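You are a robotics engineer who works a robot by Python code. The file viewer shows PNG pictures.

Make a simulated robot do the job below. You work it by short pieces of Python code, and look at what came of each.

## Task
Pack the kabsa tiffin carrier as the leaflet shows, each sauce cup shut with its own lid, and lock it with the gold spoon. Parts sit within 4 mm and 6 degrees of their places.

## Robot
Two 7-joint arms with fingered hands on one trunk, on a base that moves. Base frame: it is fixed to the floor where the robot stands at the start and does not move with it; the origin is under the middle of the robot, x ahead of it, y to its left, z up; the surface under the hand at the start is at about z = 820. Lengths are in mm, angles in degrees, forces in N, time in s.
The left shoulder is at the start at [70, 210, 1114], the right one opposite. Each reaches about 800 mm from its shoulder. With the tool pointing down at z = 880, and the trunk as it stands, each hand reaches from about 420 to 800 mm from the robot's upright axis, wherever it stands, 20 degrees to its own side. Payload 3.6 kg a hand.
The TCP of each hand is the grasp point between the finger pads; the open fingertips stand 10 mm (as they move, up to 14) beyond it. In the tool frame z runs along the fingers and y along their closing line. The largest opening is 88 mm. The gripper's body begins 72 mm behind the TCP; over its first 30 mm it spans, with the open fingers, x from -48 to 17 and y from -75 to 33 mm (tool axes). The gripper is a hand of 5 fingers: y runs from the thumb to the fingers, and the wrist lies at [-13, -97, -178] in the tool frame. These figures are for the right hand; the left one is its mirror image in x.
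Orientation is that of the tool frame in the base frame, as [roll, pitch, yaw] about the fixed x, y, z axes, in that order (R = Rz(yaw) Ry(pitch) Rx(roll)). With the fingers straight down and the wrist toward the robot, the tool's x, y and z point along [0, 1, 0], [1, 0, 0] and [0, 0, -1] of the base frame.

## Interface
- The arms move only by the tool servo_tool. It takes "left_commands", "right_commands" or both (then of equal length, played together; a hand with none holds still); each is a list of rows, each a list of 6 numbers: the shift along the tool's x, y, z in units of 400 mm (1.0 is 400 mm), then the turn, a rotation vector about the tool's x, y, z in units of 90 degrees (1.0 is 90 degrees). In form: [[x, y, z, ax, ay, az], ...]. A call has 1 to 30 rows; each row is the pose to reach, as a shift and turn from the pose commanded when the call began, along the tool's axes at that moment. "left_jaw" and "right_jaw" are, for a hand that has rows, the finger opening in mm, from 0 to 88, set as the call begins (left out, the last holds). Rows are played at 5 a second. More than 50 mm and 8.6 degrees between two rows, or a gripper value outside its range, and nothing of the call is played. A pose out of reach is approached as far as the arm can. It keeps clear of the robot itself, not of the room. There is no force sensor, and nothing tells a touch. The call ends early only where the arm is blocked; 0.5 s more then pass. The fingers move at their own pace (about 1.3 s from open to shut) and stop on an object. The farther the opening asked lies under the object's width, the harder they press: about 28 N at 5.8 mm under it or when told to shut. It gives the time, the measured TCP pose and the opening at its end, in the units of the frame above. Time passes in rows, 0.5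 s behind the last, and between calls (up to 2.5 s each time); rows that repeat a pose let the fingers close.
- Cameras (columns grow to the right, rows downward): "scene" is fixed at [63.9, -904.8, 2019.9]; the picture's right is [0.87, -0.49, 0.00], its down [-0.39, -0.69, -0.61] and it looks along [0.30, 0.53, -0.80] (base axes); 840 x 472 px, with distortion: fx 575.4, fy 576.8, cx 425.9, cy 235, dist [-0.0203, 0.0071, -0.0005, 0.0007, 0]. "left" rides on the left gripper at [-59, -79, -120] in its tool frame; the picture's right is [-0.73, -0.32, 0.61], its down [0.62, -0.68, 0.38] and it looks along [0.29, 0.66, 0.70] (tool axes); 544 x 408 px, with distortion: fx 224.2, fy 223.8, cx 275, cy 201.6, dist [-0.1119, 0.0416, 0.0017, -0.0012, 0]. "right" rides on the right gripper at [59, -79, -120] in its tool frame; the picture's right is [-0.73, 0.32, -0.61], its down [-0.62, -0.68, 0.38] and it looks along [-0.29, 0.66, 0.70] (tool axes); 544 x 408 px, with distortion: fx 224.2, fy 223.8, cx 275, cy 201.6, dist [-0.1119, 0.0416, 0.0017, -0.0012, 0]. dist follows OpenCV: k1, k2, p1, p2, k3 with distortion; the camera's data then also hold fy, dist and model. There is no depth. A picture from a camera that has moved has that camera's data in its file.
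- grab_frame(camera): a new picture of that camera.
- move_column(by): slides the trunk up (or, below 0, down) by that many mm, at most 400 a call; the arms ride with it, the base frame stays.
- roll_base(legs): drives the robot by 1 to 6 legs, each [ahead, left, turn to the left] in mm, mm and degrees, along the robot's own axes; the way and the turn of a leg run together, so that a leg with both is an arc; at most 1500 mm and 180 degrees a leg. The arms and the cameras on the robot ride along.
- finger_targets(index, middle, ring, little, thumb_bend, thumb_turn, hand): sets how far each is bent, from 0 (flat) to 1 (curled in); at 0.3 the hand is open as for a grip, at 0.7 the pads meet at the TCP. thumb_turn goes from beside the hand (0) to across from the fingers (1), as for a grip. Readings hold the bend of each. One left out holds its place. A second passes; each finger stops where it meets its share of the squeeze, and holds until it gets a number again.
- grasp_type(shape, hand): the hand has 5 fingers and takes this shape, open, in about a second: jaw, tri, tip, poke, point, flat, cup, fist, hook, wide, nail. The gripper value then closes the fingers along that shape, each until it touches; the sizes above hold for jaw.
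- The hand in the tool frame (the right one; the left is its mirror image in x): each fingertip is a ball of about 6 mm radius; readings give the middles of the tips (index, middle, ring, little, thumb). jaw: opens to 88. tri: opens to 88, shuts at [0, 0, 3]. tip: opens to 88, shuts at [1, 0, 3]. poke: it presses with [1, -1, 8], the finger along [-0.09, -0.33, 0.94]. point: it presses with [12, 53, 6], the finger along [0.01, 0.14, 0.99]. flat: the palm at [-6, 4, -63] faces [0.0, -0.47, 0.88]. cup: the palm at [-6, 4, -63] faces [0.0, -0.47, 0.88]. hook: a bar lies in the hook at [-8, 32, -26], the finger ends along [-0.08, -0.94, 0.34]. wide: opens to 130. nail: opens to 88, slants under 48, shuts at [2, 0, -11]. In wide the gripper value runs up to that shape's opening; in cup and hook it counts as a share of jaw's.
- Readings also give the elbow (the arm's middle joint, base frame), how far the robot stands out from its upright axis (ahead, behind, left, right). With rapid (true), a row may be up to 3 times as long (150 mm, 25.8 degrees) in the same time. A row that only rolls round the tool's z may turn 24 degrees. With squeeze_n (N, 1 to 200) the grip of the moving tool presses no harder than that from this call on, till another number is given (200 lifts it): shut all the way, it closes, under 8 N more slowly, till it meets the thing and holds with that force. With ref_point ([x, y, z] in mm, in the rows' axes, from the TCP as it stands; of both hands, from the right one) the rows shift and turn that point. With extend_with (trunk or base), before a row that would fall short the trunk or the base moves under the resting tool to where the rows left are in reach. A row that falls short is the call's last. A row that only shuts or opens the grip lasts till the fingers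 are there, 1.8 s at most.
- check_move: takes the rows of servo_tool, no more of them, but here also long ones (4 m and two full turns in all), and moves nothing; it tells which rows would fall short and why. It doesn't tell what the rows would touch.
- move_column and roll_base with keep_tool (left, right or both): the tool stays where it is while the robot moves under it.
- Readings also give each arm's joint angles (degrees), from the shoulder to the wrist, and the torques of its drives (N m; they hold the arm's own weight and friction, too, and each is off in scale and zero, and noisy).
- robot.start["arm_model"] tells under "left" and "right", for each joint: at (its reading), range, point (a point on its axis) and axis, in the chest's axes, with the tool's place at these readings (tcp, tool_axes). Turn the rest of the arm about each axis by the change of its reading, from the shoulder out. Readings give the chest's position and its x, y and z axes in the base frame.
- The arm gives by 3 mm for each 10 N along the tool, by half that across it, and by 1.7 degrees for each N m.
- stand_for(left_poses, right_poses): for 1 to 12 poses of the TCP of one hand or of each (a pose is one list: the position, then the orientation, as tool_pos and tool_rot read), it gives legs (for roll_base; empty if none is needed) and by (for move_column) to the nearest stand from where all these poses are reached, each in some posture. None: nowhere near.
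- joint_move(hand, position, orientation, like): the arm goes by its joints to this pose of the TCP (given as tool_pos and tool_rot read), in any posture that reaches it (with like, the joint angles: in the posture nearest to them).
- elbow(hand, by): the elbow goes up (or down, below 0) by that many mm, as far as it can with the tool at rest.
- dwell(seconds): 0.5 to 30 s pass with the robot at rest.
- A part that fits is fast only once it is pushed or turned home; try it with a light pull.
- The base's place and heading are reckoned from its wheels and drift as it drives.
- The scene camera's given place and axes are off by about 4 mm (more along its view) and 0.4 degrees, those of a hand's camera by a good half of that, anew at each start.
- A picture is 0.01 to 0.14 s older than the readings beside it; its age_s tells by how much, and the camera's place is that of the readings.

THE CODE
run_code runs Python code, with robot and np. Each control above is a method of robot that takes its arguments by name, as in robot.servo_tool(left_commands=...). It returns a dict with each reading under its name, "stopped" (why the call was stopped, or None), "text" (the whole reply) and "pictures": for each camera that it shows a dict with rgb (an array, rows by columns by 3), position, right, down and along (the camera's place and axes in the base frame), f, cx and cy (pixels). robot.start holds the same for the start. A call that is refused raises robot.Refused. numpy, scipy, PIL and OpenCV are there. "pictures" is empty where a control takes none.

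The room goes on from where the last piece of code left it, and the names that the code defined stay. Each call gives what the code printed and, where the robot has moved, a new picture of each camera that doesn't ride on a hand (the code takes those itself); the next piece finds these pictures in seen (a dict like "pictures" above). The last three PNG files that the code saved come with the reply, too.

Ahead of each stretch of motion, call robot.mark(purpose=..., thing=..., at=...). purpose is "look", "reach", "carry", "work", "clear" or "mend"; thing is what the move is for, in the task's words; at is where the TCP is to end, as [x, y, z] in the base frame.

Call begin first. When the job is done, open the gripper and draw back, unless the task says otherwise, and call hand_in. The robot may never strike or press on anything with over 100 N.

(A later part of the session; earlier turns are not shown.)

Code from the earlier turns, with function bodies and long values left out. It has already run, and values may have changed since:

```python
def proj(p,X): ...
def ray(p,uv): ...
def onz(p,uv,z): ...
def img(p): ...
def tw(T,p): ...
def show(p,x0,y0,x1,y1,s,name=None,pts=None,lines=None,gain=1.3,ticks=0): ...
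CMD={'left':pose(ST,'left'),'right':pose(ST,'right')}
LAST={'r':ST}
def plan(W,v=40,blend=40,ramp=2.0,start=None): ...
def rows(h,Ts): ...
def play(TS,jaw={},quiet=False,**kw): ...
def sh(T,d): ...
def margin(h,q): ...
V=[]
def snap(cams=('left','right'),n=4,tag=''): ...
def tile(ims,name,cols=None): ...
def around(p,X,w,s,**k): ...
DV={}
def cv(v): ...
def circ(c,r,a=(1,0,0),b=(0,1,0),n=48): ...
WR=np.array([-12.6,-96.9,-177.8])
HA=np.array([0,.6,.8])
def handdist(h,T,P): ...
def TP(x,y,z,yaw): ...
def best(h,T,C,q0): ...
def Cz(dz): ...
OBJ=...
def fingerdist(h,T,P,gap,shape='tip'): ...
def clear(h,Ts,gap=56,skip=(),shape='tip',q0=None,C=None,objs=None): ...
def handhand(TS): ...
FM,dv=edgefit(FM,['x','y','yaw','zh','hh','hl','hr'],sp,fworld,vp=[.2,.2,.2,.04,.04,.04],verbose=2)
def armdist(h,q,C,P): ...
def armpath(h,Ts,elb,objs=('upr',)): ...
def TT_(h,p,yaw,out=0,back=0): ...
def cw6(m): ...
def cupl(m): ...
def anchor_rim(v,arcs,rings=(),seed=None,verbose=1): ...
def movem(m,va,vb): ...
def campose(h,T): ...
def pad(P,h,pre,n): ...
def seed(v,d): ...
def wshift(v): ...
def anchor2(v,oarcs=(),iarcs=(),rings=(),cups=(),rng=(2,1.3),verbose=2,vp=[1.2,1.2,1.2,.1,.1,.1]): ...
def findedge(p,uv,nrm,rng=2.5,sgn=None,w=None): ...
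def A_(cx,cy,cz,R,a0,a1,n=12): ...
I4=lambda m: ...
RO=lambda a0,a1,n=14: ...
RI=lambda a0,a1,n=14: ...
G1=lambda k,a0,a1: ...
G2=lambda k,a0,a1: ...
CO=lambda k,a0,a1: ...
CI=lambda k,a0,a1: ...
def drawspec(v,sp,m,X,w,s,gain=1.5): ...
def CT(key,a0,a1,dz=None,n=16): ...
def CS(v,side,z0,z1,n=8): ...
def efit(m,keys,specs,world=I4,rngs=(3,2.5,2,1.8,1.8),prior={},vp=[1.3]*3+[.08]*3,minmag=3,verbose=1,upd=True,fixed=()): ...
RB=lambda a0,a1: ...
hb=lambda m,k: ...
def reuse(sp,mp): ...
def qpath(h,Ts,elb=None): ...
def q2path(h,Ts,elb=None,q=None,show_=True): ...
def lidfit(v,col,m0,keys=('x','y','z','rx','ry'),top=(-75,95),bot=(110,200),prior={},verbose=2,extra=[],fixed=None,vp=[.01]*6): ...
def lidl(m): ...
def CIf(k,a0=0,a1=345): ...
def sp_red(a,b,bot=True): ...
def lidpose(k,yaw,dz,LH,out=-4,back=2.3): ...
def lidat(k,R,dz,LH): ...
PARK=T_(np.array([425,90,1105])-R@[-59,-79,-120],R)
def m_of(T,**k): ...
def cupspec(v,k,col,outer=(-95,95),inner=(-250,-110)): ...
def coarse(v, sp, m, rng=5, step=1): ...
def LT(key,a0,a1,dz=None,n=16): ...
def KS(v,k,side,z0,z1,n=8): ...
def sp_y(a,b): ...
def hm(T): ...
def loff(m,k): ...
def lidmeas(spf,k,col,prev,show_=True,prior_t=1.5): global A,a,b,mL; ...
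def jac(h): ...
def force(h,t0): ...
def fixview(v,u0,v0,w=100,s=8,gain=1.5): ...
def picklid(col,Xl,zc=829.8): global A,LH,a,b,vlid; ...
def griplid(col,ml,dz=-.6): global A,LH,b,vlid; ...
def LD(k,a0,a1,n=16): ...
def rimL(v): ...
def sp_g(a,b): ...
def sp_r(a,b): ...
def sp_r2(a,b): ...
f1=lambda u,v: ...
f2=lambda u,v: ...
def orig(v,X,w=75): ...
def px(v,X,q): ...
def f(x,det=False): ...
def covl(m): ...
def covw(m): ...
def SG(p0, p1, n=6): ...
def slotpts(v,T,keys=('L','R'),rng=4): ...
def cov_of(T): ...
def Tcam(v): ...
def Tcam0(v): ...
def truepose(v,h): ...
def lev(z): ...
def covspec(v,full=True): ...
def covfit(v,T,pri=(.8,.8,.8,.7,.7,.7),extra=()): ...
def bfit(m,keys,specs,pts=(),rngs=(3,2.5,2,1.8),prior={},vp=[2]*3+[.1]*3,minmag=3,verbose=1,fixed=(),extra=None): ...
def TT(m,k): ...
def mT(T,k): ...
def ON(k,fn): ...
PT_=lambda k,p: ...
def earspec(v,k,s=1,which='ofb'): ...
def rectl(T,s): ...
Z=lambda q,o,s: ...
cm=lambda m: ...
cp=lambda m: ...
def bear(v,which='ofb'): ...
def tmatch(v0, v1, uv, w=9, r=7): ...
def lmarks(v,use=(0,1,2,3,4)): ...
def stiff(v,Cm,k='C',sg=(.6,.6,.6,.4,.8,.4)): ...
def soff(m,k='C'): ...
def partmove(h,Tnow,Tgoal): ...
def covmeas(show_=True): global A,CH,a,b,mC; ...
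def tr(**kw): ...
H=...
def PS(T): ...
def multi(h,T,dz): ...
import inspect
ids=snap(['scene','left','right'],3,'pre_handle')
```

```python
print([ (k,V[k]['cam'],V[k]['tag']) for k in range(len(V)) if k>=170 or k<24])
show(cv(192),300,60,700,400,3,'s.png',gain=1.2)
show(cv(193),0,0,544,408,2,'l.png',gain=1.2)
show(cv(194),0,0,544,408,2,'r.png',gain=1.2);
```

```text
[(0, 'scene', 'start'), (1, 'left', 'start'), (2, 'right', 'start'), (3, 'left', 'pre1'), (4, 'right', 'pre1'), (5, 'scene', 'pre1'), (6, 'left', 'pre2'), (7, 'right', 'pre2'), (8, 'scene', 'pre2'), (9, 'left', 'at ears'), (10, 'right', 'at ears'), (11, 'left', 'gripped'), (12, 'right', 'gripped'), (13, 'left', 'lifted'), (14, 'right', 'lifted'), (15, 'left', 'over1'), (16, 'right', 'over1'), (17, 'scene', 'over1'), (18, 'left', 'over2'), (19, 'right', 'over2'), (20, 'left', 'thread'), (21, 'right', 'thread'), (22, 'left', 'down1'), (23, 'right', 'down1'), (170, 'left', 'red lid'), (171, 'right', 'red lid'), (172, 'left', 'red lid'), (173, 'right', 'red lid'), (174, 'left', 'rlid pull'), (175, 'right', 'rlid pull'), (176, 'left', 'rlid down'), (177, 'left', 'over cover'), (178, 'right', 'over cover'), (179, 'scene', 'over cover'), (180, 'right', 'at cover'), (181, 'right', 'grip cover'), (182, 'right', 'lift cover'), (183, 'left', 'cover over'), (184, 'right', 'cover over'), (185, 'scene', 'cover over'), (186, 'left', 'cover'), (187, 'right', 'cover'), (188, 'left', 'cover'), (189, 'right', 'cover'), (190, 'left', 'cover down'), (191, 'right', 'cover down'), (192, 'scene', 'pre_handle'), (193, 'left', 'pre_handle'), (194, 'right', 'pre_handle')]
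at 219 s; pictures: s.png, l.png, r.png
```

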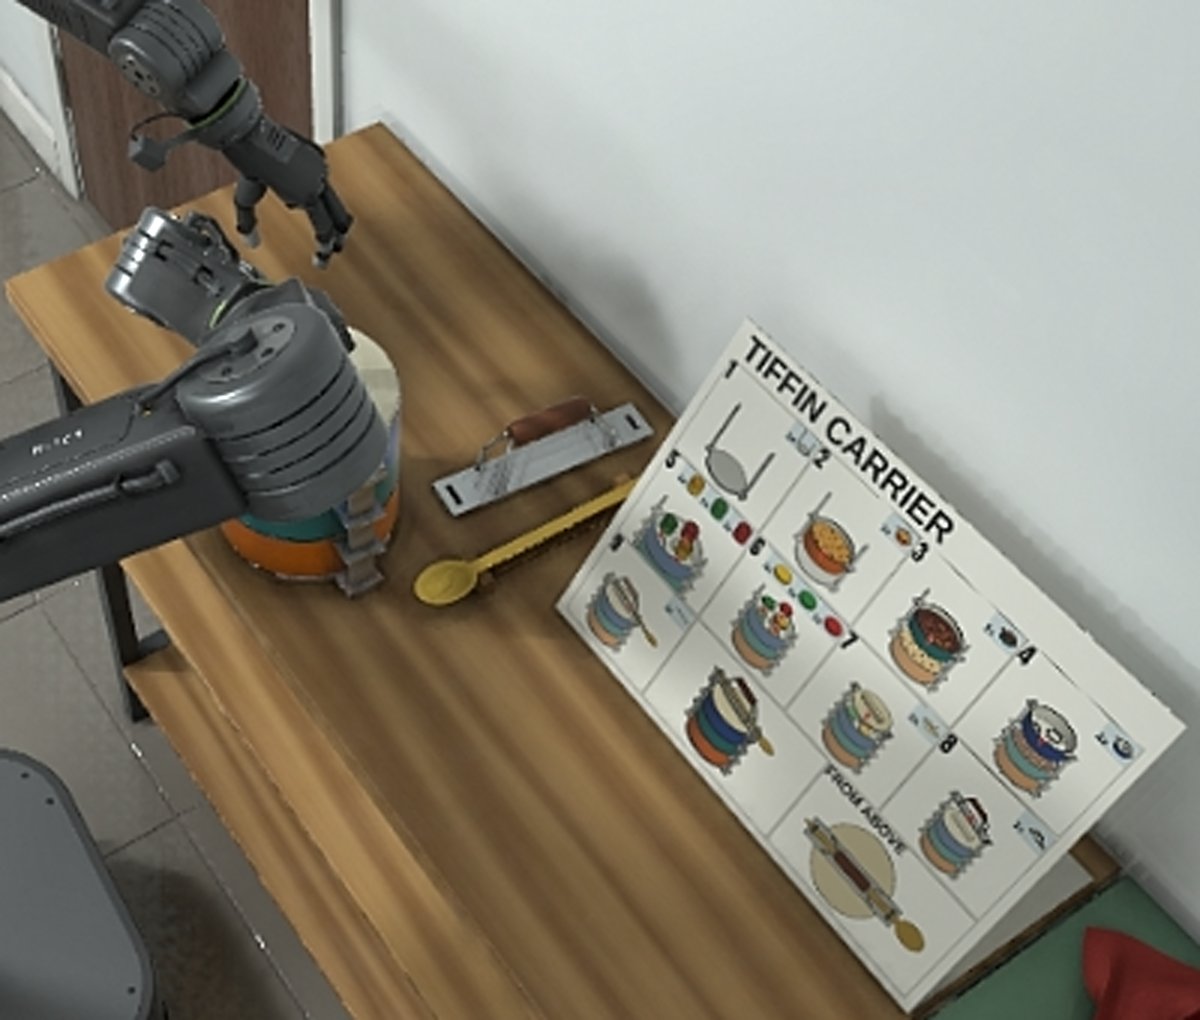

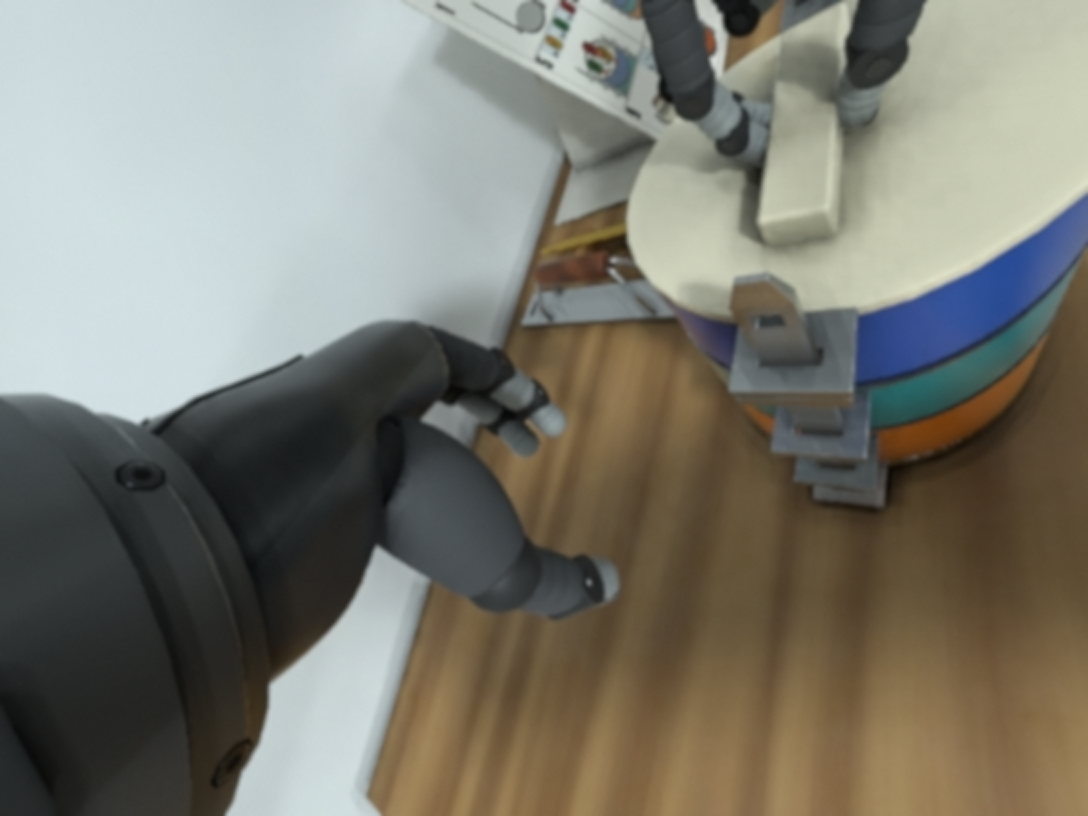

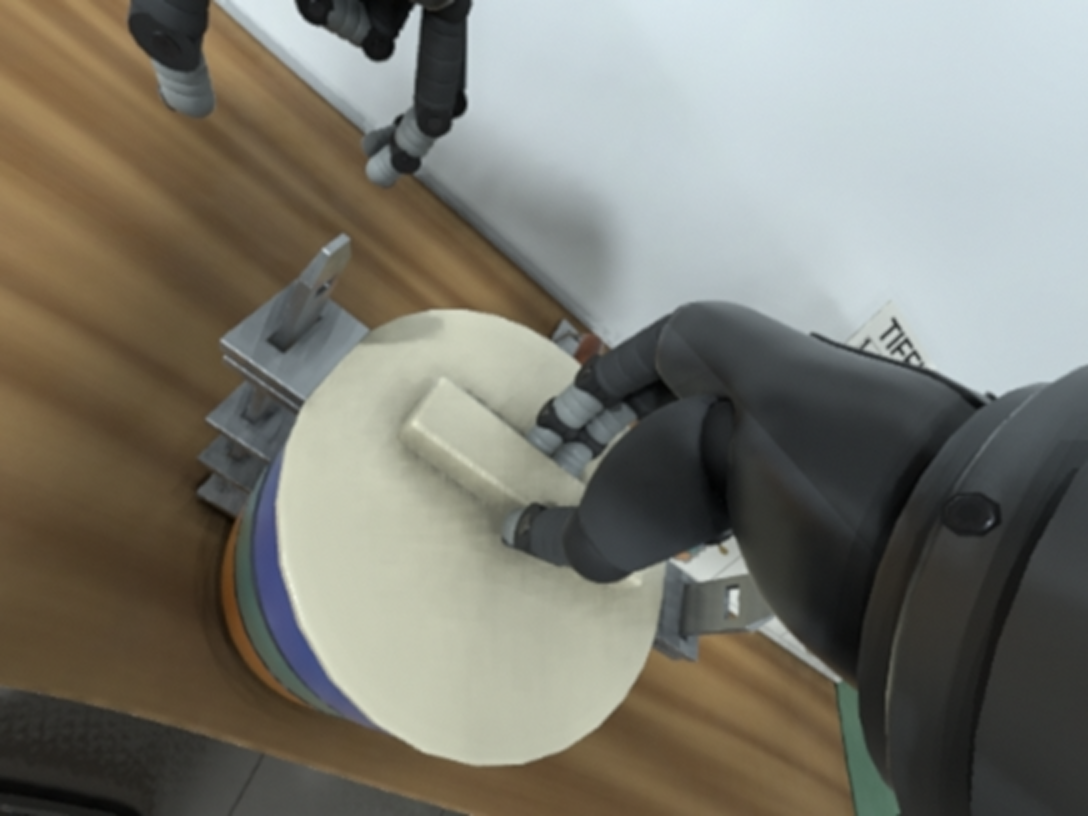

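```python
AM=robot.start['arm_model']
print(AM['right'])
print(WR,HA,{k:(len(v),np.round(v.min(0)),np.round(v.max(0))) for k,v in OBJ.items()})
```

```text
{'at': [-17.76, 127.8, 27.16, 116.31, 96.33, -51.5, 50.14], 'range': [[-66.0, 170.0], [-23.0, 147.0], [-147.0, 147.0], [2.0, 144.0], [-164.0, 164.0], [-81.0, 81.0], [-172.0, 172.0]], 'point': [[67.2, -141.9, 0.4], [67.2, -209.9, 0.4], [84.3, -282.5, 54.2], [152.0, -444.0, 181.9], [241.5, -405.0, 180.1], [395.1, -286.0, 142.0], [428.4, -286.0, 98.2]], 'axis': [[0.0, -1.0, 0.0004], [-0.9531, 0.0001, 0.3027], [0.1855, -0.7899, 0.5845], [-0.2222, 0.5457, 0.808], [0.7758, 0.6009, -0.1925], [0.6115, -0.6406, 0.4644], [0.6048, -0.0001, -0.7964]], 'slides': [False, False, False, False, False, False, False], 'tcp': [492.7, -273.4, -35.4], 'tool_axes': [[-0.0003, 1.0, -0.0003], [1.0, 0.0003, 0.0038], [0.0038, -0.0003, -1.0]]}
[ -12.6  -96.9 -177.8] [0.  0.6 0.8] {'upr': (1320, array([ 451., -163.,  825.]), array([ 476.,   25., 1020.])), 'orange': (435, array([ 385., -173.,  826.]), array([539.,  34., 874.])), 'teal': (435, array([ 385., -173.,  877.]), array([538.,  34., 923.])), 'blue': (508, array([ 385., -173.,  924.]), array([539.,  34., 973.])), 'leaf': (1350, array([ 596., -681.,  823.]), array([ 773., -253., 1086.])), 'wall': (2176, array([ 771., -650.,  820.]), array([ 845.,  355., 1285.])), 'handle': (130, array([ 635., -133.,  867.]), array([ 705., -110.,  891.])), 'cover': (144, array([ 384., -147.,  977.]), array([540.,   9., 990.]))}
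at 219 s; pictures: none, as the robot has not moved
```

```python
def line(a,b,n): return np.linspace(np.array(a,float),np.array(b,float),n)
def handlecloud():
    # handle frame: y along the plate (+y = short slot), z from plate top
    P=[line([x,-103.5,z],[x,103.5,z],30) for x in(-20,0,20) for z in(0,-5)]
    for y in np.linspace(-38,38,9): P.append(circ([0,y,50.5],10,(1,0,0),(0,0,1),10))
    for s in(-1,1):
        for x in(-17,17): P.append(line([x,s*63,0],[0,s*44,52],10))
    return np.concatenate(P)
HC=handlecloud()
THF=TP(FM['x'],FM['y'],995.5,FM['yaw'])
OBJ2={k:v for k,v in OBJ.items() if k!='handle'}; OBJ2['handleF']=tw(THF,HC)
ALLC=np.concatenate([OBJ2[k] for k in('upr','orange','teal','blue','cover','handleF')])
def mind(h,T,gap=30,shape='tri',objs=None):
    b=(999,'')
    for n,P in (objs or OBJ2).items():
        P=P[np.linalg.norm(P-T[:3,3],axis=1)<320]
        if not len(P): continue
        for k,v in {**handdist(h,T,P),**fingerdist(h,T,P,gap,shape)}.items():
            if v<b[0]: b=(v,f'{k}/{n}')
    return b
def bestq(h,T,C):
    bst=None
    for q0 in ([110,35,-110,100,60,-50,80.],[150,20,-140,90,40,-60,140.],[150,10,-140,90,-20,-60,160.],[150,30,-120,70,100,-60,-140.]):
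        q,e=best(h,T,C,np.array(q0))
        if e<1 and (bst is None or margin(h,q)>margin(h,bst)): bst=q
    return bst
import time; t0=time.time()
for x in (572,):
  for back in (0,-8,-16):
    for out in (0,-6,-12):
        T=TT_('right',[x,-202,836],-87.8,out,back); o=f'x{x} b{back} o{out} clr {mind("right",T)[0]:.0f}:{mind("right",T)[1]} |'
        for dz in (-50,49,150):
            q=bestq('right',T,Cz(dz)); o+=f' dz{dz}:'+('X' if q is None else f'm{margin("right",q):.0f} a{armdist("right",q,Cz(dz),ALLC):.0f} {np.round(q).astype(int).tolist()}')
        print(o)
print(time.time()-t0)
```

```text
x572 b0 o0 clr -15:wrist/cover | dz-50:m1 a-2 [115, 11, -144, 79, 104, -80, 141] dz49:m4 a-2 [100, 11, -141, 72, 94, -77, 145] dz150:m6 a-2 [82, 8, -137, 56, 86, -75, 144]
x572 b0 o-6 clr -3:wrist/cover | dz-50:X dz49:m1 a10 [98, 8, -143, 65, 101, -80, 136] dz150:m4 a10 [80, 4, -138, 46, 93, -77, 134]
x572 b0 o-12 clr 10:wrist/cover | dz-50:X dz49:X dz150:m0 a17 [77, 0, -141, 33, 100, -81, 122]
x572 b-8 o0 clr 2:wrist/cover | dz-50:m4 a13 [115, 17, -141, 80, 104, -77, 138] dz49:m7 a15 [100, 17, -137, 74, 94, -74, 143] dz150:m11 a15 [83, 14, -132, 60, 86, -70, 142]
x572 b-8 o-6 clr 13:wrist/cover | dz-50:m1 a22 [114, 13, -143, 74, 111, -80, 130] dz49:m5 a26 [99, 14, -139, 68, 101, -76, 134] dz150:m8 a26 [82, 10, -134, 51, 93, -73, 131]
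x572 b-8 o-12 clr 24:wrist/cover | dz-50:X dz49:m2 a36 [98, 10, -141, 60, 108, -79, 124] dz150:m4 a35 [79, 6, -136, 40, 101, -77, 120]
x572 b-16 o0 clr 20:wrist/cover | dz-50:m7 a22 [114, 22, -138, 81, 106, -74, 135] dz49:m11 a26 [99, 22, -133, 76, 95, -70, 139] dz150:m15 a27 [83, 19, -128, 62, 87, -66, 138]
x572 b-16 o-6 clr 26:index/leaf | dz-50:m4 a32 [114, 19, -140, 75, 112, -77, 126] dz49:m9 a37 [99, 19, -135, 69, 102, -72, 130] dz150:m12 a38 [82, 15, -130, 54, 95, -69, 128]
x572 b-16 o-12 clr 24:index/leaf | dz-50:m1 a38 [112, 15, -143, 68, 119, -80, 118] dz49:m5 a46 [98, 15, -138, 62, 110, -76, 121] dz150:m9 a45 [80, 11, -133, 44, 103, -72, 117]
15.094777345657349
at 219 s; pictures: none, as the robot has not moved
```

```python
def viewsof(X,maxd=420):
    o=[]
    for i in range(len(V)):
        p=cv(i); d=np.array(X)-p['position']; 
        if d@p['along']<0.5*np.linalg.norm(d): continue
        u,v=proj(p,X)[0]; H_,W_=p['rgb'].shape[:2]
        if 10<u<W_-10 and 10<v<H_-10 and (np.linalg.norm(d)<maxd):
            a=img(p)[int(v)-2:int(v)+3,int(u)-2:int(u)+3].reshape(-1,3); y=(np.minimum(a[:,0],a[:,1])-a[:,2]).max()
            o.append((i,p['cam'][0],int(np.linalg.norm(d)),int(y)))
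    return o
print(viewsof([540,-203,835])); print(viewsof([600,-201,835])); print(viewsof([750,-195,835],600))
```

```text
[(2, 'r', 377, 51), (14, 'r', 415, -1), (16, 'r', 387, -5), (19, 'r', 355, -5), (20, 'l', 405, 74), (21, 'r', 327, 1), (22, 'l', 327, 50), (23, 'r', 227, -6), (25, 'l', 325, 18), (26, 'r', 225, -6), (61, 'r', 375, -6), (63, 'l', 418, 20), (64, 'r', 359, -6), (65, 'l', 399, 28), (66, 'r', 338, -1), (67, 'l', 340, 4), (68, 'r', 269, -6), (80, 'r', 372, -4), (83, 'r', 355, -4), (84, 'l', 406, -3), (85, 'r', 337, -7), (86, 'l', 381, -3), (87, 'r', 305, -7), (89, 'l', 381, -3), (90, 'r', 304, -7), (94, 'l', 389, -71), (96, 'l', 389, -74), (98, 'l', 332, 56), (99, 'r', 381, 50), (101, 'l', 319, 55), (103, 'r', 382, 51), (104, 'l', 325, 56), (105, 'r', 383, 50), (106, 'l', 325, 55), (107, 'r', 382, 49), (109, 'l', 321, 4), (110, 'r', 382, 51), (111, 'l', 316, 36), (112, 'r', 382, 51), (113, 'l', 314, 48), (114, 'r', 381, 52), (115, 'l', 382, -2), (116, 'r', 358, 68), (118, 'l', 381, -2), (119, 'r', 356, 66), (120, 'l', 382, -2), (121, 'r', 352, 54), (122, 'l', 290, 1), (123, 'r', 418, 46), (125, 'l', 291, 5), (126, 'r', 405, 42), (127, 'l', 303, -8), (128, 'r', 405, 37), (129, 'l', 355, -5), (130, 'r', 414, 44), (131, 'l', 341, -2), (132, 'r', 362, 49), (134, 'l', 334, -2), (135, 'r', 362, 49), (136, 'l', 416, 6), (137, 'r', 347, 90), (138, 'l', 416, 6), (139, 'r', 343, 95), (140, 'l', 417, 4), (141, 'r', 338, 91), (142, 'l', 417, 4), (143, 'r', 336, 92), (144, 'l', 417, 4), (145, 'r', 333, 87), (146, 'l', 416, 5), (147, 'r', 334, 94), (148, 'l', 416, 5), (149, 'r', 337, 89), (150, 'l', 416, 4), (151, 'l', 416, 5), (155, 'l', 416, -5), (156, 'r', 375, 107), (157, 'l', 416, -5), (158, 'r', 371, 107), (159, 'l', 417, -5), (160, 'r', 365, 103), (161, 'l', 417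, -5), (162, 'r', 369, 110), (163, 'l', 417, -5), (164, 'l', 416, 5), (168, 'l', 416, 5), (170, 'l', 416, 6), (172, 'l', 417, 5), (174, 'l', 416, 7), (176, 'l', 416, 5), (177, 'l', 416, 5), (178, 'r', 227, 58), (180, 'r', 203, 60), (181, 'r', 203, 62), (182, 'r', 226, 60), (183, 'l', 417, -5), (184, 'r', 413, 14), (186, 'l', 415, 18), (187, 'r', 403, 15), (188, 'l', 415, 17), (189, 'r', 390, 14), (190, 'l', 415, 7), (191, 'r', 369, -1), (193, 'l', 416, 8), (194, 'r', 369, -1)]
[(2, 'r', 400, 62), (16, 'r', 413, 49), (19, 'r', 383, 60), (21, 'r', 358, 61), (22, 'l', 359, 46), (23, 'r', 269, 0), (25, 'l', 357, 45), (26, 'r', 268, 7), (61, 'r', 403, 4), (64, 'r', 388, 57), (66, 'r', 369, 62), (67, 'l', 371, 4), (68, 'r', 308, 0), (80, 'r', 400, -2), (83, 'r', 385, -7), (85, 'r', 368, -6), (86, 'l', 409, -4), (87, 'r', 339, -6), (89, 'l', 409, -4), (90, 'r', 337, -6), (98, 'l', 370, -1), (99, 'r', 412, 62), (101, 'l', 359, -5), (103, 'r', 414, 64), (104, 'l', 364, -2), (105, 'r', 414, 65), (106, 'l', 364, -3), (107, 'r', 413, 62), (109, 'l', 357, 10), (110, 'r', 413, 63), (111, 'l', 353, 3), (112, 'r', 413, 64), (113, 'l', 352, 0), (114, 'r', 413, 65), (115, 'l', 387, 51), (116, 'r', 393, 3), (118, 'l', 386, 52), (119, 'r', 392, 65), (120, 'l', 386, 50), (121, 'r', 388, 77), (122, 'l', 296, 46), (125, 'l', 298, 43), (127, 'l', 309, 48), (129, 'l', 361, 47), (131, 'l', 362, 0), (132, 'r', 392, 63), (134, 'l', 355, -1), (135, 'r', 392, 63), (137, 'r', 380, -3), (139, 'r', 377, -8), (141, 'r', 372, -8), (143, 'r', 371, -7), (145, 'r', 368, -2), (147, 'r', 369, -6), (149, 'r', 371, 3), (156, 'r', 408, 52), (158, 'r', 405, 67), (160, 'r', 399, 77), (162, 'r', 403, 71), (178, 'r', 269, 63), (180, 'r', 249, 57), (181, 'r', 249, 59), (182, 'r', 268, 65), (189, 'r', 417, 11), (191, 'r',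 398, -2), (194, 'r', 398, 0)]
[(1, 'l', 573, 54), (2, 'r', 486, 54), (7, 'r', 513, -4), (10, 'r', 499, -8), (12, 'r', 498, -8), (14, 'r', 517, -1), (15, 'l', 564, 37), (16, 'r', 504, -3), (18, 'l', 539, 9), (19, 'r', 480, -4), (20, 'l', 521, 45), (21, 'r', 460, 7), (22, 'l', 463, 44), (23, 'r', 395, -1), (25, 'l', 461, 45), (26, 'r', 394, -1), (29, 'r', 295, -3), (32, 'r', 275, -6), (34, 'r', 275, 6), (36, 'r', 283, -3), (38, 'r', 521, 33), (40, 'r', 521, 32), (47, 'l', 587, 13), (50, 'l', 576, 11), (51, 'l', 575, 15), (54, 'r', 557, -6), (57, 'r', 548, 13), (59, 'r', 552, 14), (60, 'l', 542, 2), (61, 'r', 499, 19), (63, 'l', 532, 4), (64, 'r', 487, 10), (65, 'l', 516, 56), (66, 'r', 472, 45), (67, 'l', 472, 50), (68, 'r', 426, -2), (79, 'l', 544, -2), (80, 'r', 497, -5), (82, 'l', 536, -4), (83, 'r', 484, -6), (84, 'l', 523, 48), (85, 'r', 470, -6), (86, 'l', 503, 54), (87, 'r', 447, -6), (89, 'l', 503, 55), (90, 'r', 446, -6), (91, 'l', 571, -6), (94, 'l', 543, -83), (96, 'l', 543, -87), (98, 'l', 485, 49), (99, 'r', 514, 50), (101, 'l', 476, 50), (103, 'r', 515, 52), (104, 'l', 480, 51), (105, 'r', 515, 54), (106, 'l', 480, 51), (107, 'r', 514, 49), (109, 'l', 469, 45), (110, 'r', 514, 50), (111, 'l', 466, 46), (112, 'r', 514, 52), (113, 'l', 466, 50), (114, 'r', 514, 53), (115, 'l', 436, -5), (116, 'r', 501, -3), (118, 'l', 435, -6), (119, 'r', 501, -3), (120, 'l', 435, -6), (121, 'r', 498, -3), (122, 'l', 358, -8), (123, 'r', 554, 13), (125, 'l', 360, -7), (126, 'r', 543, 13), (127, 'l', 369, -9), (128, 'r', 543, 13), (129, 'l', 414, -6), (130, 'r', 550, 13), (131, 'l', 446, 19), (132, 'r', 492, 57), (134, 'l', 440, 37), (135, 'r', 492, 56), (136, 'l', 511, 48), (137, 'r', 486, -5), (138, 'l', 511, 50), (139, 'r', 483, -5), (140, 'l', 512, 46), (141, 'r', 480, -1),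 (142, 'l', 513, 45), (143, 'r', 479, -5), (144, 'l', 513, 44), (145, 'r', 477, -5), (146, 'l', 511, 48), (147, 'r', 478, -1), (148, 'l', 511, 48), (149, 'r', 479, -3), (150, 'l', 511, 44), (151, 'l', 511, 51), (155, 'l', 512, 46), (156, 'r', 514, -7), (157, 'l', 512, 46), (158, 'r', 511, -7), (159, 'l', 512, 48), (160, 'r', 507, -6), (161, 'l', 512, 48), (162, 'r', 509, -7), (163, 'l', 512, 50), (164, 'l', 511, 51), (168, 'l', 511, 46), (170, 'l', 511, 46), (172, 'l', 512, 49), (174, 'l', 511, 47), (176, 'l', 511, 46), (177, 'l', 511, 51), (178, 'r', 396, 52), (180, 'r', 382, 43), (181, 'r', 382, 44), (182, 'r', 394, 54), (183, 'l', 512, 48), (184, 'r', 528, -7), (186, 'l', 510, 47), (187, 'r', 520, -2), (188, 'l', 510, 47), (189, 'r', 510, -1), (190, 'l', 510, 46), (191, 'r', 495, -4), (193, 'l', 511, 46), (194, 'r', 495, -4)]
at 219 s; pictures: none, as the robot has not moved
```

```python
tile([around(cv(180),[535,-203,833],100,8,gain=1.6),around(cv(182),[535,-203,833],100,8,gain=1.6)],'a.png')
tile([around(cv(180),[690,-197,833],100,8,gain=1.6),around(cv(0),[560,-200,833],64,12,gain=1.5)],'b.png')
tile([around(cv(122),[680,-150,833],180,4,gain=1.5),around(cv(0),[690,-160,833],90,8,gain=1.4)],'c.png')
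```

```text
at 219 s; pictures: a.png, b.png, c.png
```

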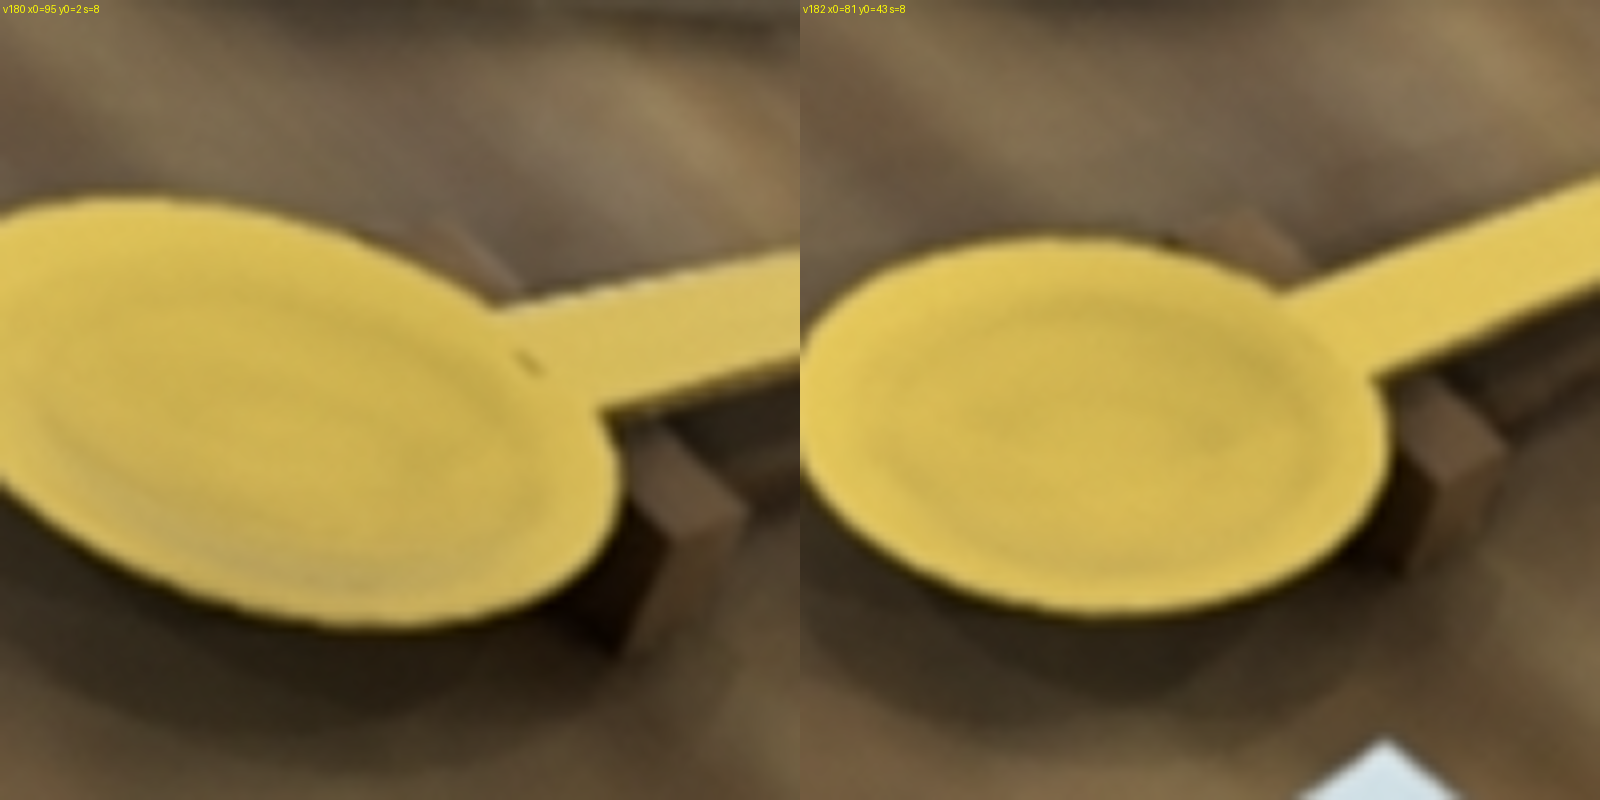

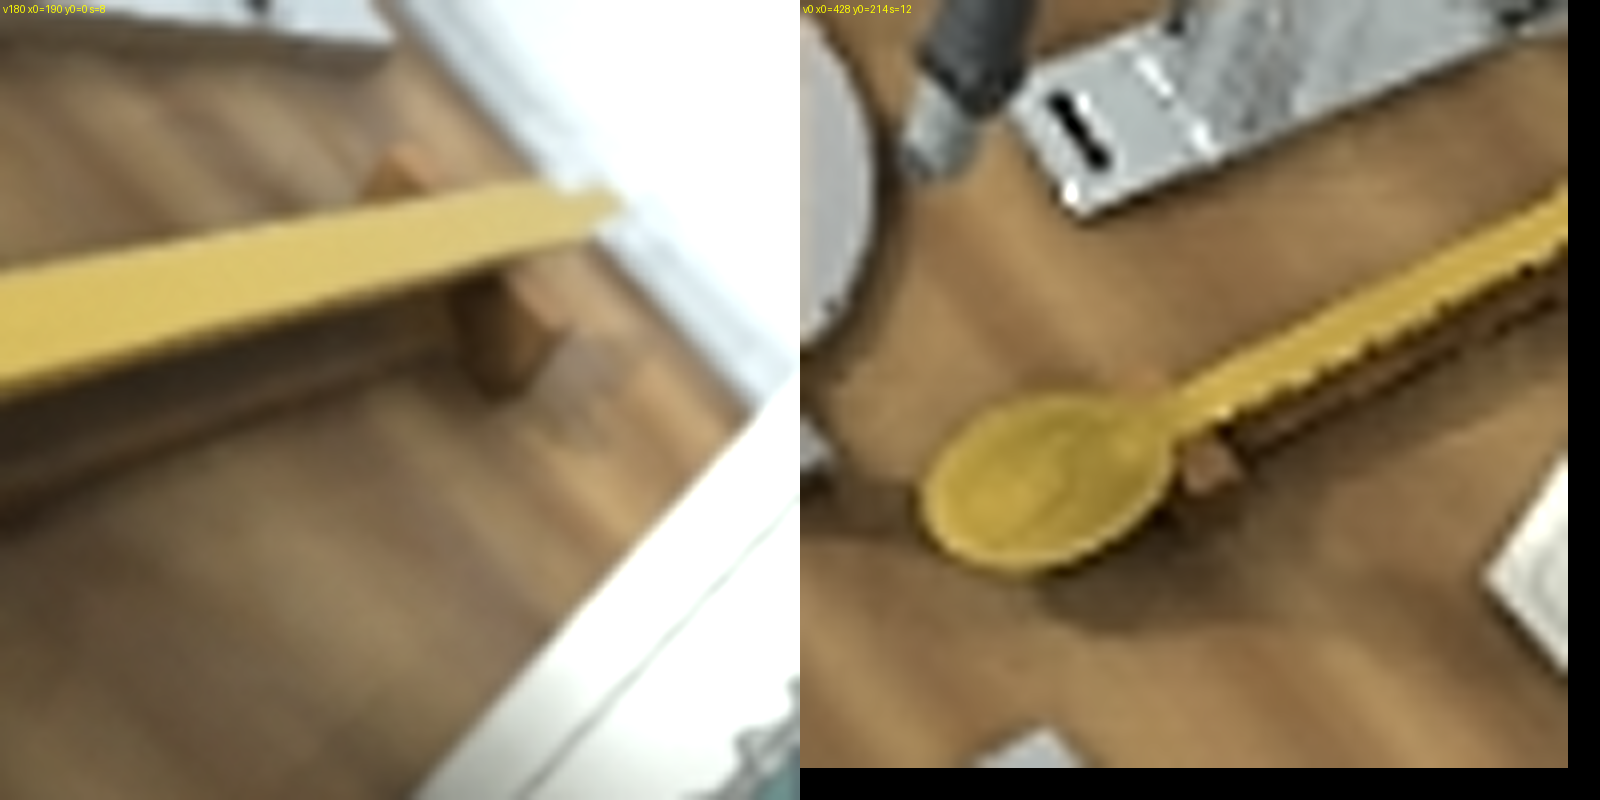

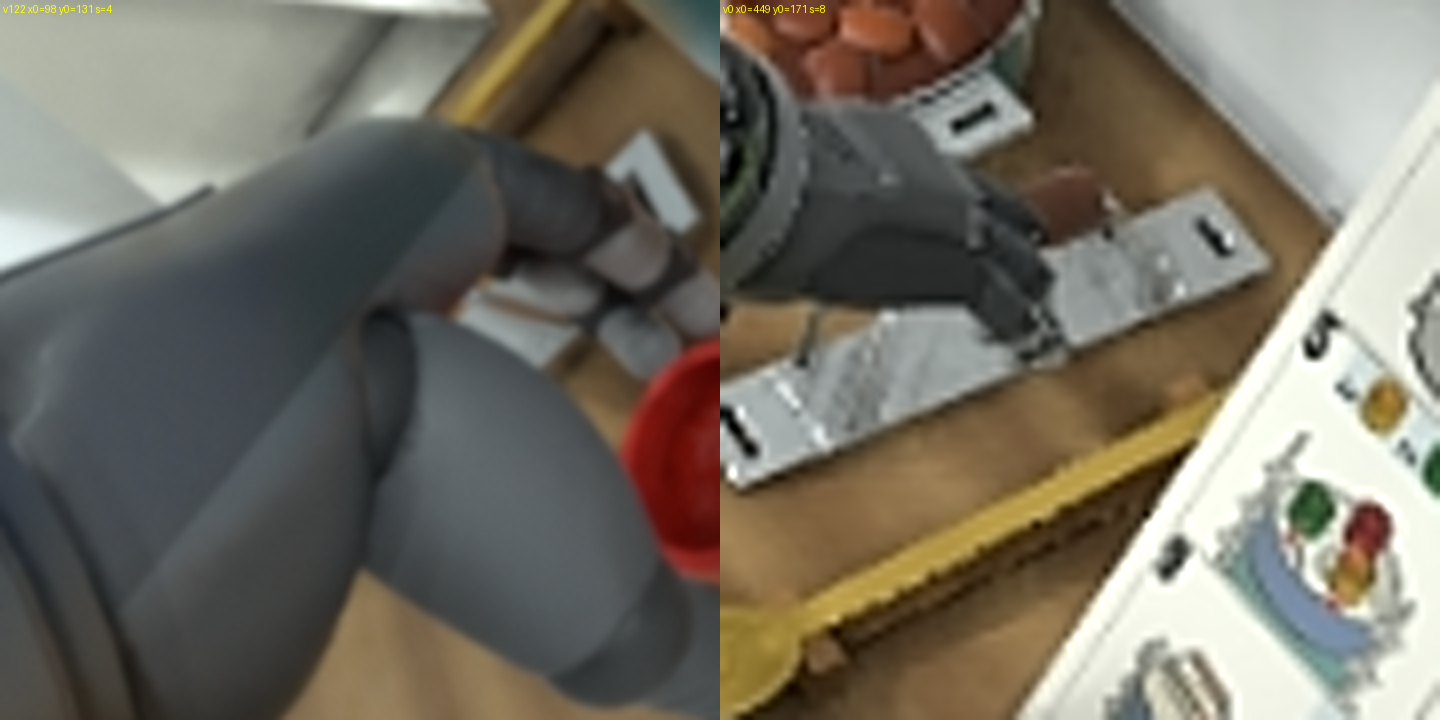

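```python
def vert(p,uv,xy):
    d=ray(p,uv)[0]; o=p['position']; t=((np.array(xy)-o[:2])@d[:2])/(d[:2]@d[:2]); return o+t*d
for v,o,bot,tn,tf,lf,n1,n2 in [(180,(95,2),(620,660),(672,540),(748,512),(447,222),(497,310),(598,410)),(182,(81,43),(605,578),(640,482),(708,450),(450,208),(480,296),(572,377))]:
    p=cv(v); b=onz(p,Z(bot,o,8),819.7)[0]; t=vert(p,Z(tn,o,8),b[:2]); print(v,np.round(p['position']),'bot',b,'top',t,'far',onz(p,Z(tf,o,8),t[2]),'leftfar',onz(p,Z(lf,o,8),t[2]))
    for z in (833,835,837): print('  neck',z,onz(p,Z(n1,o,8),z),onz(p,Z(n2,o,8),z))
print(np.round(DV.get(180),2),np.round(DV.get(182),2))
tile([around(cv(160),[535,-203,833],64,12,gain=1.6),around(cv(22),[535,-203,833],64,12,gain=1.6)],'a.png')
tile([around(cv(101),[600,-203,833],100,8,gain=1.6),around(cv(177),[720,-196,833],100,8,gain=1.6)],'b.png')
```

```text
180 [ 399. -297.  947.] bot [ 546.4 -223.1  819.7] top [ 546.3 -222.8  834.8] far [[ 558.1 -222.4  834.8]] leftfar [[ 556.  -187.1  834.8]]
  neck 833 [[ 554.4 -195.1  833. ]] [[ 554.7 -207.   833. ]]
  neck 835 [[ 551.7 -196.8  835. ]] [[ 552.  -208.6  835. ]]
  neck 837 [[ 548.9 -198.6  837. ]] [[ 549.3 -210.2  837. ]]
182 [ 401. -297.  987.] bot [ 547.9 -221.6  819.7] top [ 547.7 -221.   835.2] far [[ 558.5 -220.9  835.2]] leftfar [[ 557.5 -185.5  835.2]]
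  neck 833 [[ 553.2 -194.4  833. ]] [[ 554.1 -206.3  833. ]]
  neck 835 [[ 551.2 -195.7  835. ]] [[ 552.1 -207.5  835. ]]
  neck 837 [[ 549.3 -197.1  837. ]] [[ 550.1 -208.7  837. ]]
Traceback (most recent call last):
  File "code170", line 6, in <module>
    print(np.round(DV.get(180),2),np.round(DV.get(182),2))
          ~~~~~~~~^^^^^^^^^^^^^^^
TypeError: unsupported operand type(s) for *: 'NoneType' and 'float'
at 219 s; pictures: none, as the robot has not moved
```

```python
TF=TP(FM['x'],FM['y'],0,FM['yaw'])
HR=tw(TF,[0,-FM['d'],1001.5])[0]; HL=tw(TF,[0,FM['d'],1001.5])[0]; print(HR,HL)
for p,yaw,out,back in [((455,-320,1020),25,10,0),((470,-300,1000),30,0,0),((470,-290,1010),20,15,0),((480,-290,1000),35,10,5),((470,-280,1000),10,25,0)]:
    T=TT_('right',p,yaw,out,back); c=campose('right',T)
    print(p,yaw,out,back,np.round(c['position']),np.round(proj(c,[HR+[0,0,25],HL+[0,0,25],[540,-203,837]])).tolist(),multi('right',T,49),mind('right',T,44))
```

```text
[ 464.5 -161.6 1001.5] [ 459.1   23.9 1001.5]
(455, -320, 1020) 25 10 0 [ 368. -320. 1145.] [[164.0, 73.0], [31.0, -91.0], [209.0, 196.0]] m25 [110, 86, -105, 115, 100, -56, 5] (np.float64(126.68241688633807), 'index/handleF')
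(470, -300, 1000) 30 0 0 [ 373. -289. 1117.] [[191.0, 44.0], [1.0, -299.0], [205.0, 190.0]] m25 [108, 82, -107, 119, 88, -53, 8] (np.float64(102.19787866417754), 'index/handleF')
(470, -290, 1010) 20 15 0 [ 388. -293. 1138.] [[149.0, 103.0], [-25.0, -67.0], [215.0, 217.0]] m29 [106, 82, -105, 115, 98, -51, 16] (np.float64(97.82670009079472), 'index/handleF')
(480, -290, 1000) 35 10 5 [ 386. -311. 1118.] [[185.0, 81.0], [105.0, -44.0], [216.0, 223.0]] m33 [105, 81, -106, 111, 107, -47, -9] (np.float64(92.26940501296625), 'index/handleF')
(470, -280, 1000) 10 25 0 [ 392. -291. 1131.] [[128.0, 132.0], [-89.0, 6.0], [225.0, 231.0]] m27 [99, 85, -101, 117, 97, -45, 28] (np.float64(91.5499649264104), 'index/handleF')
at 219 s; pictures: none, as the robot has not moved
```

```python
for p,yaw,out,back in [((490,-255,1025),5,20,0),((490,-260,1020),10,20,0),((495,-260,1015),0,25,0)]:
    T=TT_('right',p,yaw,out,back); c=campose('right',T)
    print(p,yaw,out,back,np.round(c['position']),np.round(proj(c,[HR+[0,0,25],HR+[0,-12,40],HL+[0,0,25],[540,-203,837]])).tolist(),multi('right',T,49),mind('right',T,44))
RP=TT_('right',(492,-258,1022),5,20,0)
WRt=[sh(CMD['right'],[0,0,55]),TT_('right',(475,-190,1050),3,12,0),RP]
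PR=plan({'right':WRt},v=35,blend=25)['right']
LH=TT_('left',(672,-123,930),-92,-2,2)
PL=plan({'left':[TT_('left',(630,20,975),-65,0,0),LH]},v=35,blend=80)['left']
print(len(PR),len(PL))
clear('right',PR,44,skip=('cover','blue'),shape='tri'); clear('left',PL+[sh(LH,[0,0,-55])],52,shape='tri',skip=('handle',))
q2path('right',PR); q2path('left',PL+[sh(LH,[0,0,-55])])
armpath('right',PR,1085); armpath('left',PL+[sh(LH,[0,0,-55])],1085,('upr','cover'))
n=max(len(PR)+2,len(PL)+3); TS={'right':pad(PR,'right',2,n),'left':pad(PL,'left',3,n)}; handhand(TS)
print(robot.check_move(left_commands=rows('left',TS['left']+[sh(LH,[0,0,-55])]),right_commands=rows('right',TS['right']+[RP]))['text'][:600])
```

```text
(490, -255, 1025) 5 20 0 [ 411. -248. 1155.] [[126.0, 193.0], [138.0, 188.0], [-245.0, 4.0], [215.0, 253.0]] m25 [115, 77, -113, 119, -95, 48, -134] (np.float64(79.59072549445123), 'index/handleF')
(490, -260, 1020) 10 20 0 [ 410. -260. 1150.] [[127.0, 174.0], [137.0, 168.0], [-145.0, 0.0], [217.0, 249.0]] m28 [106, 78, -105, 116, -89, 48, -144] (np.float64(80.16554643332839), 'index/handleF')
(495, -260, 1015) 0 25 0 [ 417. -257. 1146.] [[104.0, 203.0], [113.0, 195.0], [-418.0, 23.0], [216.0, 259.0]] m25 [105, 79, -105, 119, -97, 46, -129] (np.float64(81.37510760528878), 'thumb/handleF')
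9 10
right . . . . 21:thumb/upr . . . .
left . . . . . . . . . . .
29/m13 30/m13 38/m15 47/m15 56/m15 65/m17 71/m21 75/m21 76/m21 end [126, 76, -126, 118, 87, -45, 45]
41/m36 37/m36 32/m34 25/m31 17/m27 8/m22 -11/m9 -13/m9X -15/m8X -15/m8X -15/m8X end [79, -15, -87, 11, 120, -60, -78]
right 1085 148 170 180 174 176 182 188 197 201
left 1085 145 141 144 142 130 101 66X 61X 51X 49X 15X
[64, 64, 64, 74, 115, 144, 167, 182, 188, 184, 170, 159, 156]
left hand would fall short: row 11, 12, 13, 14 (row 11: the arm is stretched; short by 35.0 mm and 6.0 degrees; no clear posture reaches the last pose from here; it does with the base 141.0 mm ahead and -141.0 to the left; with extend_with the robot looks for a place from which the rows are in reach)
left fingertips at the last pose, as now bent (base frame): [[665.0, -154.0, 873.0], [679.0, -155.0, 874.0], [692.0, -116.0, 923.0], [701.0, -115.0, 929.0], [674.0, -91.0, 872.0]]
right fingertips at the last pose, as now bent (base frame): [[503.0, -250.0, 1020.0], [505.0, -263.0, 1015.0], [490.0
at 219 s; pictures: scene
```

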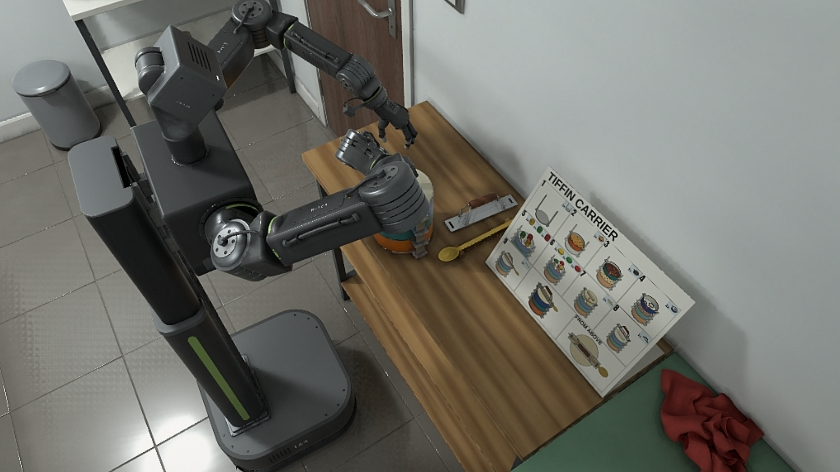

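```python
for back in (-10,-20,-30):
  for out in (0,6):
    T=TT_('right',[672,-123,876],-92,out,back); T2=TT_('right',[462,-69,1080],1.7,out,back); T3=sh(T2,[0,0,-34]); o=f'b{back} o{out}|'
    for X in (T,T2,T3):
        q=bestq('right',X,Cz(49)); o+=' '+('X' if q is None else f'm{margin("right",q):.0f} {np.round(q).astype(int).tolist()}')
    print(o)
```

```text
b-10 o0| X m22 [139, 27, -125, 116, 99, -59, 79] m22 [133, 28, -124, 118, 91, -59, 84]
b-10 o6| m0 [87, -11, -147, 15, 118, -81, 120] m23 [137, 32, -124, 117, 97, -56, 80] m24 [130, 33, -122, 119, 89, -57, 85]
b-20 o0| X m19 [138, 24, -127, 107, 113, -62, 66] m20 [132, 26, -126, 110, 106, -61, 71]
b-20 o6| m6 [92, 0, -133, 32, 111, -75, 125] m21 [135, 29, -124, 109, 111, -60, 69] m23 [130, 30, -124, 111, 105, -58, 73]
b-30 o0| m2 [86, -3, -131, 14, 123, -79, 107] m15 [136, 21, -129, 99, 126, -66, 55] m18 [132, 21, -129, 101, 121, -63, 59]
b-30 o6| m12 [93, 7, -128, 39, 114, -69, 124] m17 [135, 25, -128, 100, 125, -64, 58] m19 [129, 27, -126, 103, 119, -62, 62]
at 219 s; pictures: none, as the robot has not moved
```

```python
for back,out in ((-20,12),(-25,10),(-25,14),(-30,10)):
    T=TT_('right',[672,-123,876],-92,out,back); T2=TT_('right',[462,-69,1084],1.7,out,back); T3=sh(T2,[0,0,-38]); o=f'b{back} o{out}|'
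    for X in (sh(T,[0,0,55]),T,T2,T3):
        q=bestq('right',X,Cz(49)); o+=' '+('X' if q is None else f'm{margin("right",q):.0f} a{armdist("right",q,Cz(49),np.r_[OBJ["upr"],OBJ["cover"]]):.0f} {np.round(q).astype(int).tolist()}')
    print(o); c=campose('right',T2); print('   ',np.round(c['position']),np.round(proj(c,[HR+[0,0,32],HL+[0,0,32]])).tolist(),mind('right',T,50,objs={k:v for k,v in OBJ.items() if k!='handle'}))
    c=campose('right',T); print('   ',np.round(c['position']),np.round(proj(c,[[580,-120,824],[764,-127,824],[772,-194,838],[550,-203,838]])).tolist())
T=TT_('right',[672,-123,876],-92,12,-25)
W=[sh(CMD['right'],[0,0,55]),TT_('right',(560,-100,1050),-40,5,-10),TT_('right',(660,-123,985),-85,12,-25),sh(T,[0,0,50])]
PR=plan({'right':W},v=40,blend=[25,60,40,0])['right']; print(len(PR))
clear('right',PR,48,skip=('handle',),shape='tri'); q2path('right',PR+[T]); armpath('right',PR+[T],1085,('upr','cover'))
handhand({'left':[CMD['left']]*len(PR),'right':PR})
print(robot.check_move(right_commands=rows('right',PR+[T]))['text'][:900])
```

```text
b-20 o12| m9 a112 [102, 5, -133, 49, 108, -72, 136] m11 a67 [95, 5, -130, 45, 102, -70, 138] m23 a217 [133, 34, -122, 110, 110, -58, 71] m25 a180 [128, 34, -122, 113, 103, -56, 75]
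    [ 431.  -38. 1230.] [[336.0, 294.0], [160.0, 189.0]] (np.float64(66.44281234783692), 'flange/cover')
    [ 705.  -94. 1022.] [[335.0, 293.0], [162.0, 189.0], [197.0, 120.0], [391.0, 231.0]]
b-25 o10| m10 a113 [102, 7, -131, 48, 112, -71, 132] m13 a69 [94, 7, -128, 44, 106, -68, 133] m20 a221 [134, 30, -124, 106, 118, -61, 65] m22 a184 [130, 31, -125, 108, 112, -57, 68]
    [ 443.  -33. 1231.] [[334.0, 290.0], [162.0, 182.0]] (np.float64(66.94097491950464), 'palm/leaf')
    [ 709. -106. 1023.] [[333.0, 289.0], [164.0, 182.0], [200.0, 110.0], [393.0, 229.0]]
b-25 o14| m13 a110 [103, 10, -130, 54, 106, -68, 140] m14 a64 [95, 10, -125, 51, 99, -67, 141] m21 a216 [133, 33, -123, 107, 117, -60, 67] m24 a178 [128, 34, -123, 109, 111, -56, 70]
    [ 444.  -42. 1233.] [[341.0, 290.0], [165.0, 188.0]] (np.float64(64.90730690299742), 'flange/cover')
    [ 700. -107. 1025.] [[340.0, 289.0], [167.0, 188.0], [199.0, 117.0], [400.0, 226.0]]
b-30 o10| m12 a113 [102, 10, -129, 50, 113, -69, 131] m15 a70 [94, 10, -126, 47, 107, -66, 132] m18 a221 [134, 28, -127, 101, 126, -63, 59] m21 a184 [129, 29, -126, 104, 119, -60, 63]
    [ 456.  -33. 1232.] [[336.0, 286.0], [166.0, 178.0]] (np.float64(62.542747030097615), 'palm/leaf')
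    [ 709. -119. 1024.] [[335.0, 285.0], [168.0, 178.0], [202.0, 104.0], [400.0, 226.0]]
18
right 13:thumb/cover . . . . . . . . . . . . . . . . .
29/m13 30/m13 30/m11 30/m10 29/m8 28/m7 26/m6 25/m4 24/m4 23/m3 22/m4 21/m4 20/m4 18/m4 17/m4 14/m5 12/m6 11/m7 10/m11 end [93, 10, -120, 48, 96, -70, 138]
right 1085 149 174 185 183 182 182 184 184 180 174 167 161 155 150 143 122 97 88 41
[64, 73, 75, 78, 80, 84, 94, 110, 109, 111, 117, 125, 136, 140, 146, 144, 136, 131]
every row is in reach
right fingertips at the last pose, as now bent (base frame): [[677.0, -135.0, 868.0], [663.0, -134.0, 865.0], [638.0, -140.0, 921.0], [627.0, -140.0, 923.0], [671.0, -108.0, 878.0]]
at 219 s; pictures: scene
```

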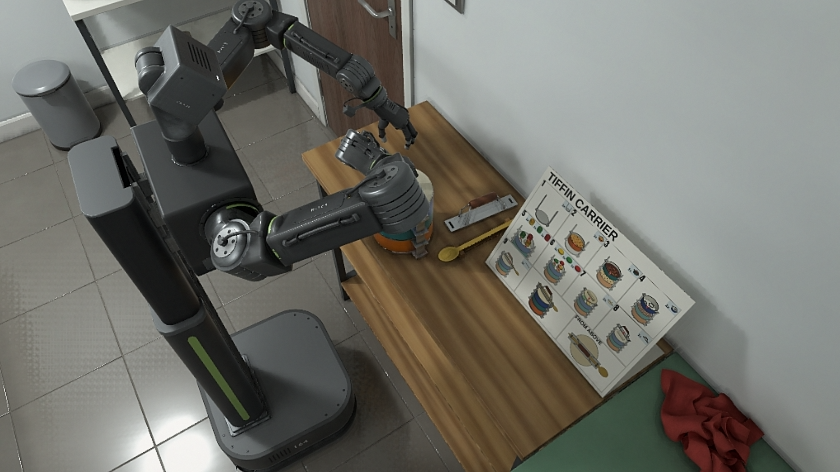

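```python
THG=TT_('right',[672,-123,876],-92,12,-25)
W=[sh(CMD['right'],[0,0,52]),TT_('right',(570,-110,1040),-28,8,-18),TT_('right',(660,-123,975),-80,12,-25),sh(THG,[0,0,48])]
PR=plan({'right':W},v=40,blend=[25,60,40,0])['right']; print(len(PR))
clear('right',PR,48,skip=('handle',),shape='tri'); q2path('right',PR+[THG]); armpath('right',PR+[THG],1085,('upr','cover'))
robot.mark(purpose='clear',thing='cream cover',at=[float(x) for x in PR[2][:3,3]])
play({'right':pad(PR[:3],'right',2,5)},jaw={'right':48},quiet=True) if False else None
robot.mark(purpose='reach',thing='handle plate',at=[float(x) for x in PR[-1][:3,3]])
r=play({'right':pad(PR,'right',2,len(PR)+2)},jaw={'right':48})
A=snap(('left','right','scene'),tag='over handle'); a,b,c=[A[k]['id'] for k in('left','right','scene')]; print(a,b,c)
print(r['right_joint angles'],r['right_elbow'],r['chest position'])
show(cv(b),0,0,544,408,2,'r.png',gain=1.2); show(cv(a),0,0,544,408,2,'l.png',gain=1.2);
```

```text
18
right 13:thumb/cover . . . . . . . . . . . . . . . . .
29/m13 31/m13 32/m13 32/m13 32/m13 31/m12 30/m11 29/m11 28/m10 26/m10 24/m9 23/m9 21/m8 19/m8 17/m7 14/m7 12/m8 11/m8 9/m12 end [93, 9, -122, 48, 98, -69, 138]
right 1085 149 174 177 172 169 169 169 166 160 155 149 144 139 134 127 110 92 86 41
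t 225.6 stopped None chest [2.9, 0.3, 1162.6]
  right [ 671.1 -122.6  923.1] err [-0.9  0.4 -0.9] [-0.08, 0.07, -0.28] gap 48.1 q [99.0, 12.0, -121.0, 54.0, 98.0, -74.0, 139.0]
195 196 197
[99.0, 11.9, -120.8, 54.0, 98.4, -73.5, 139.1] [372.4, -251.8, 1196.4] [2.9, 0.3, 1162.6]
at 226 s; pictures: scene, r.png, l.png
```

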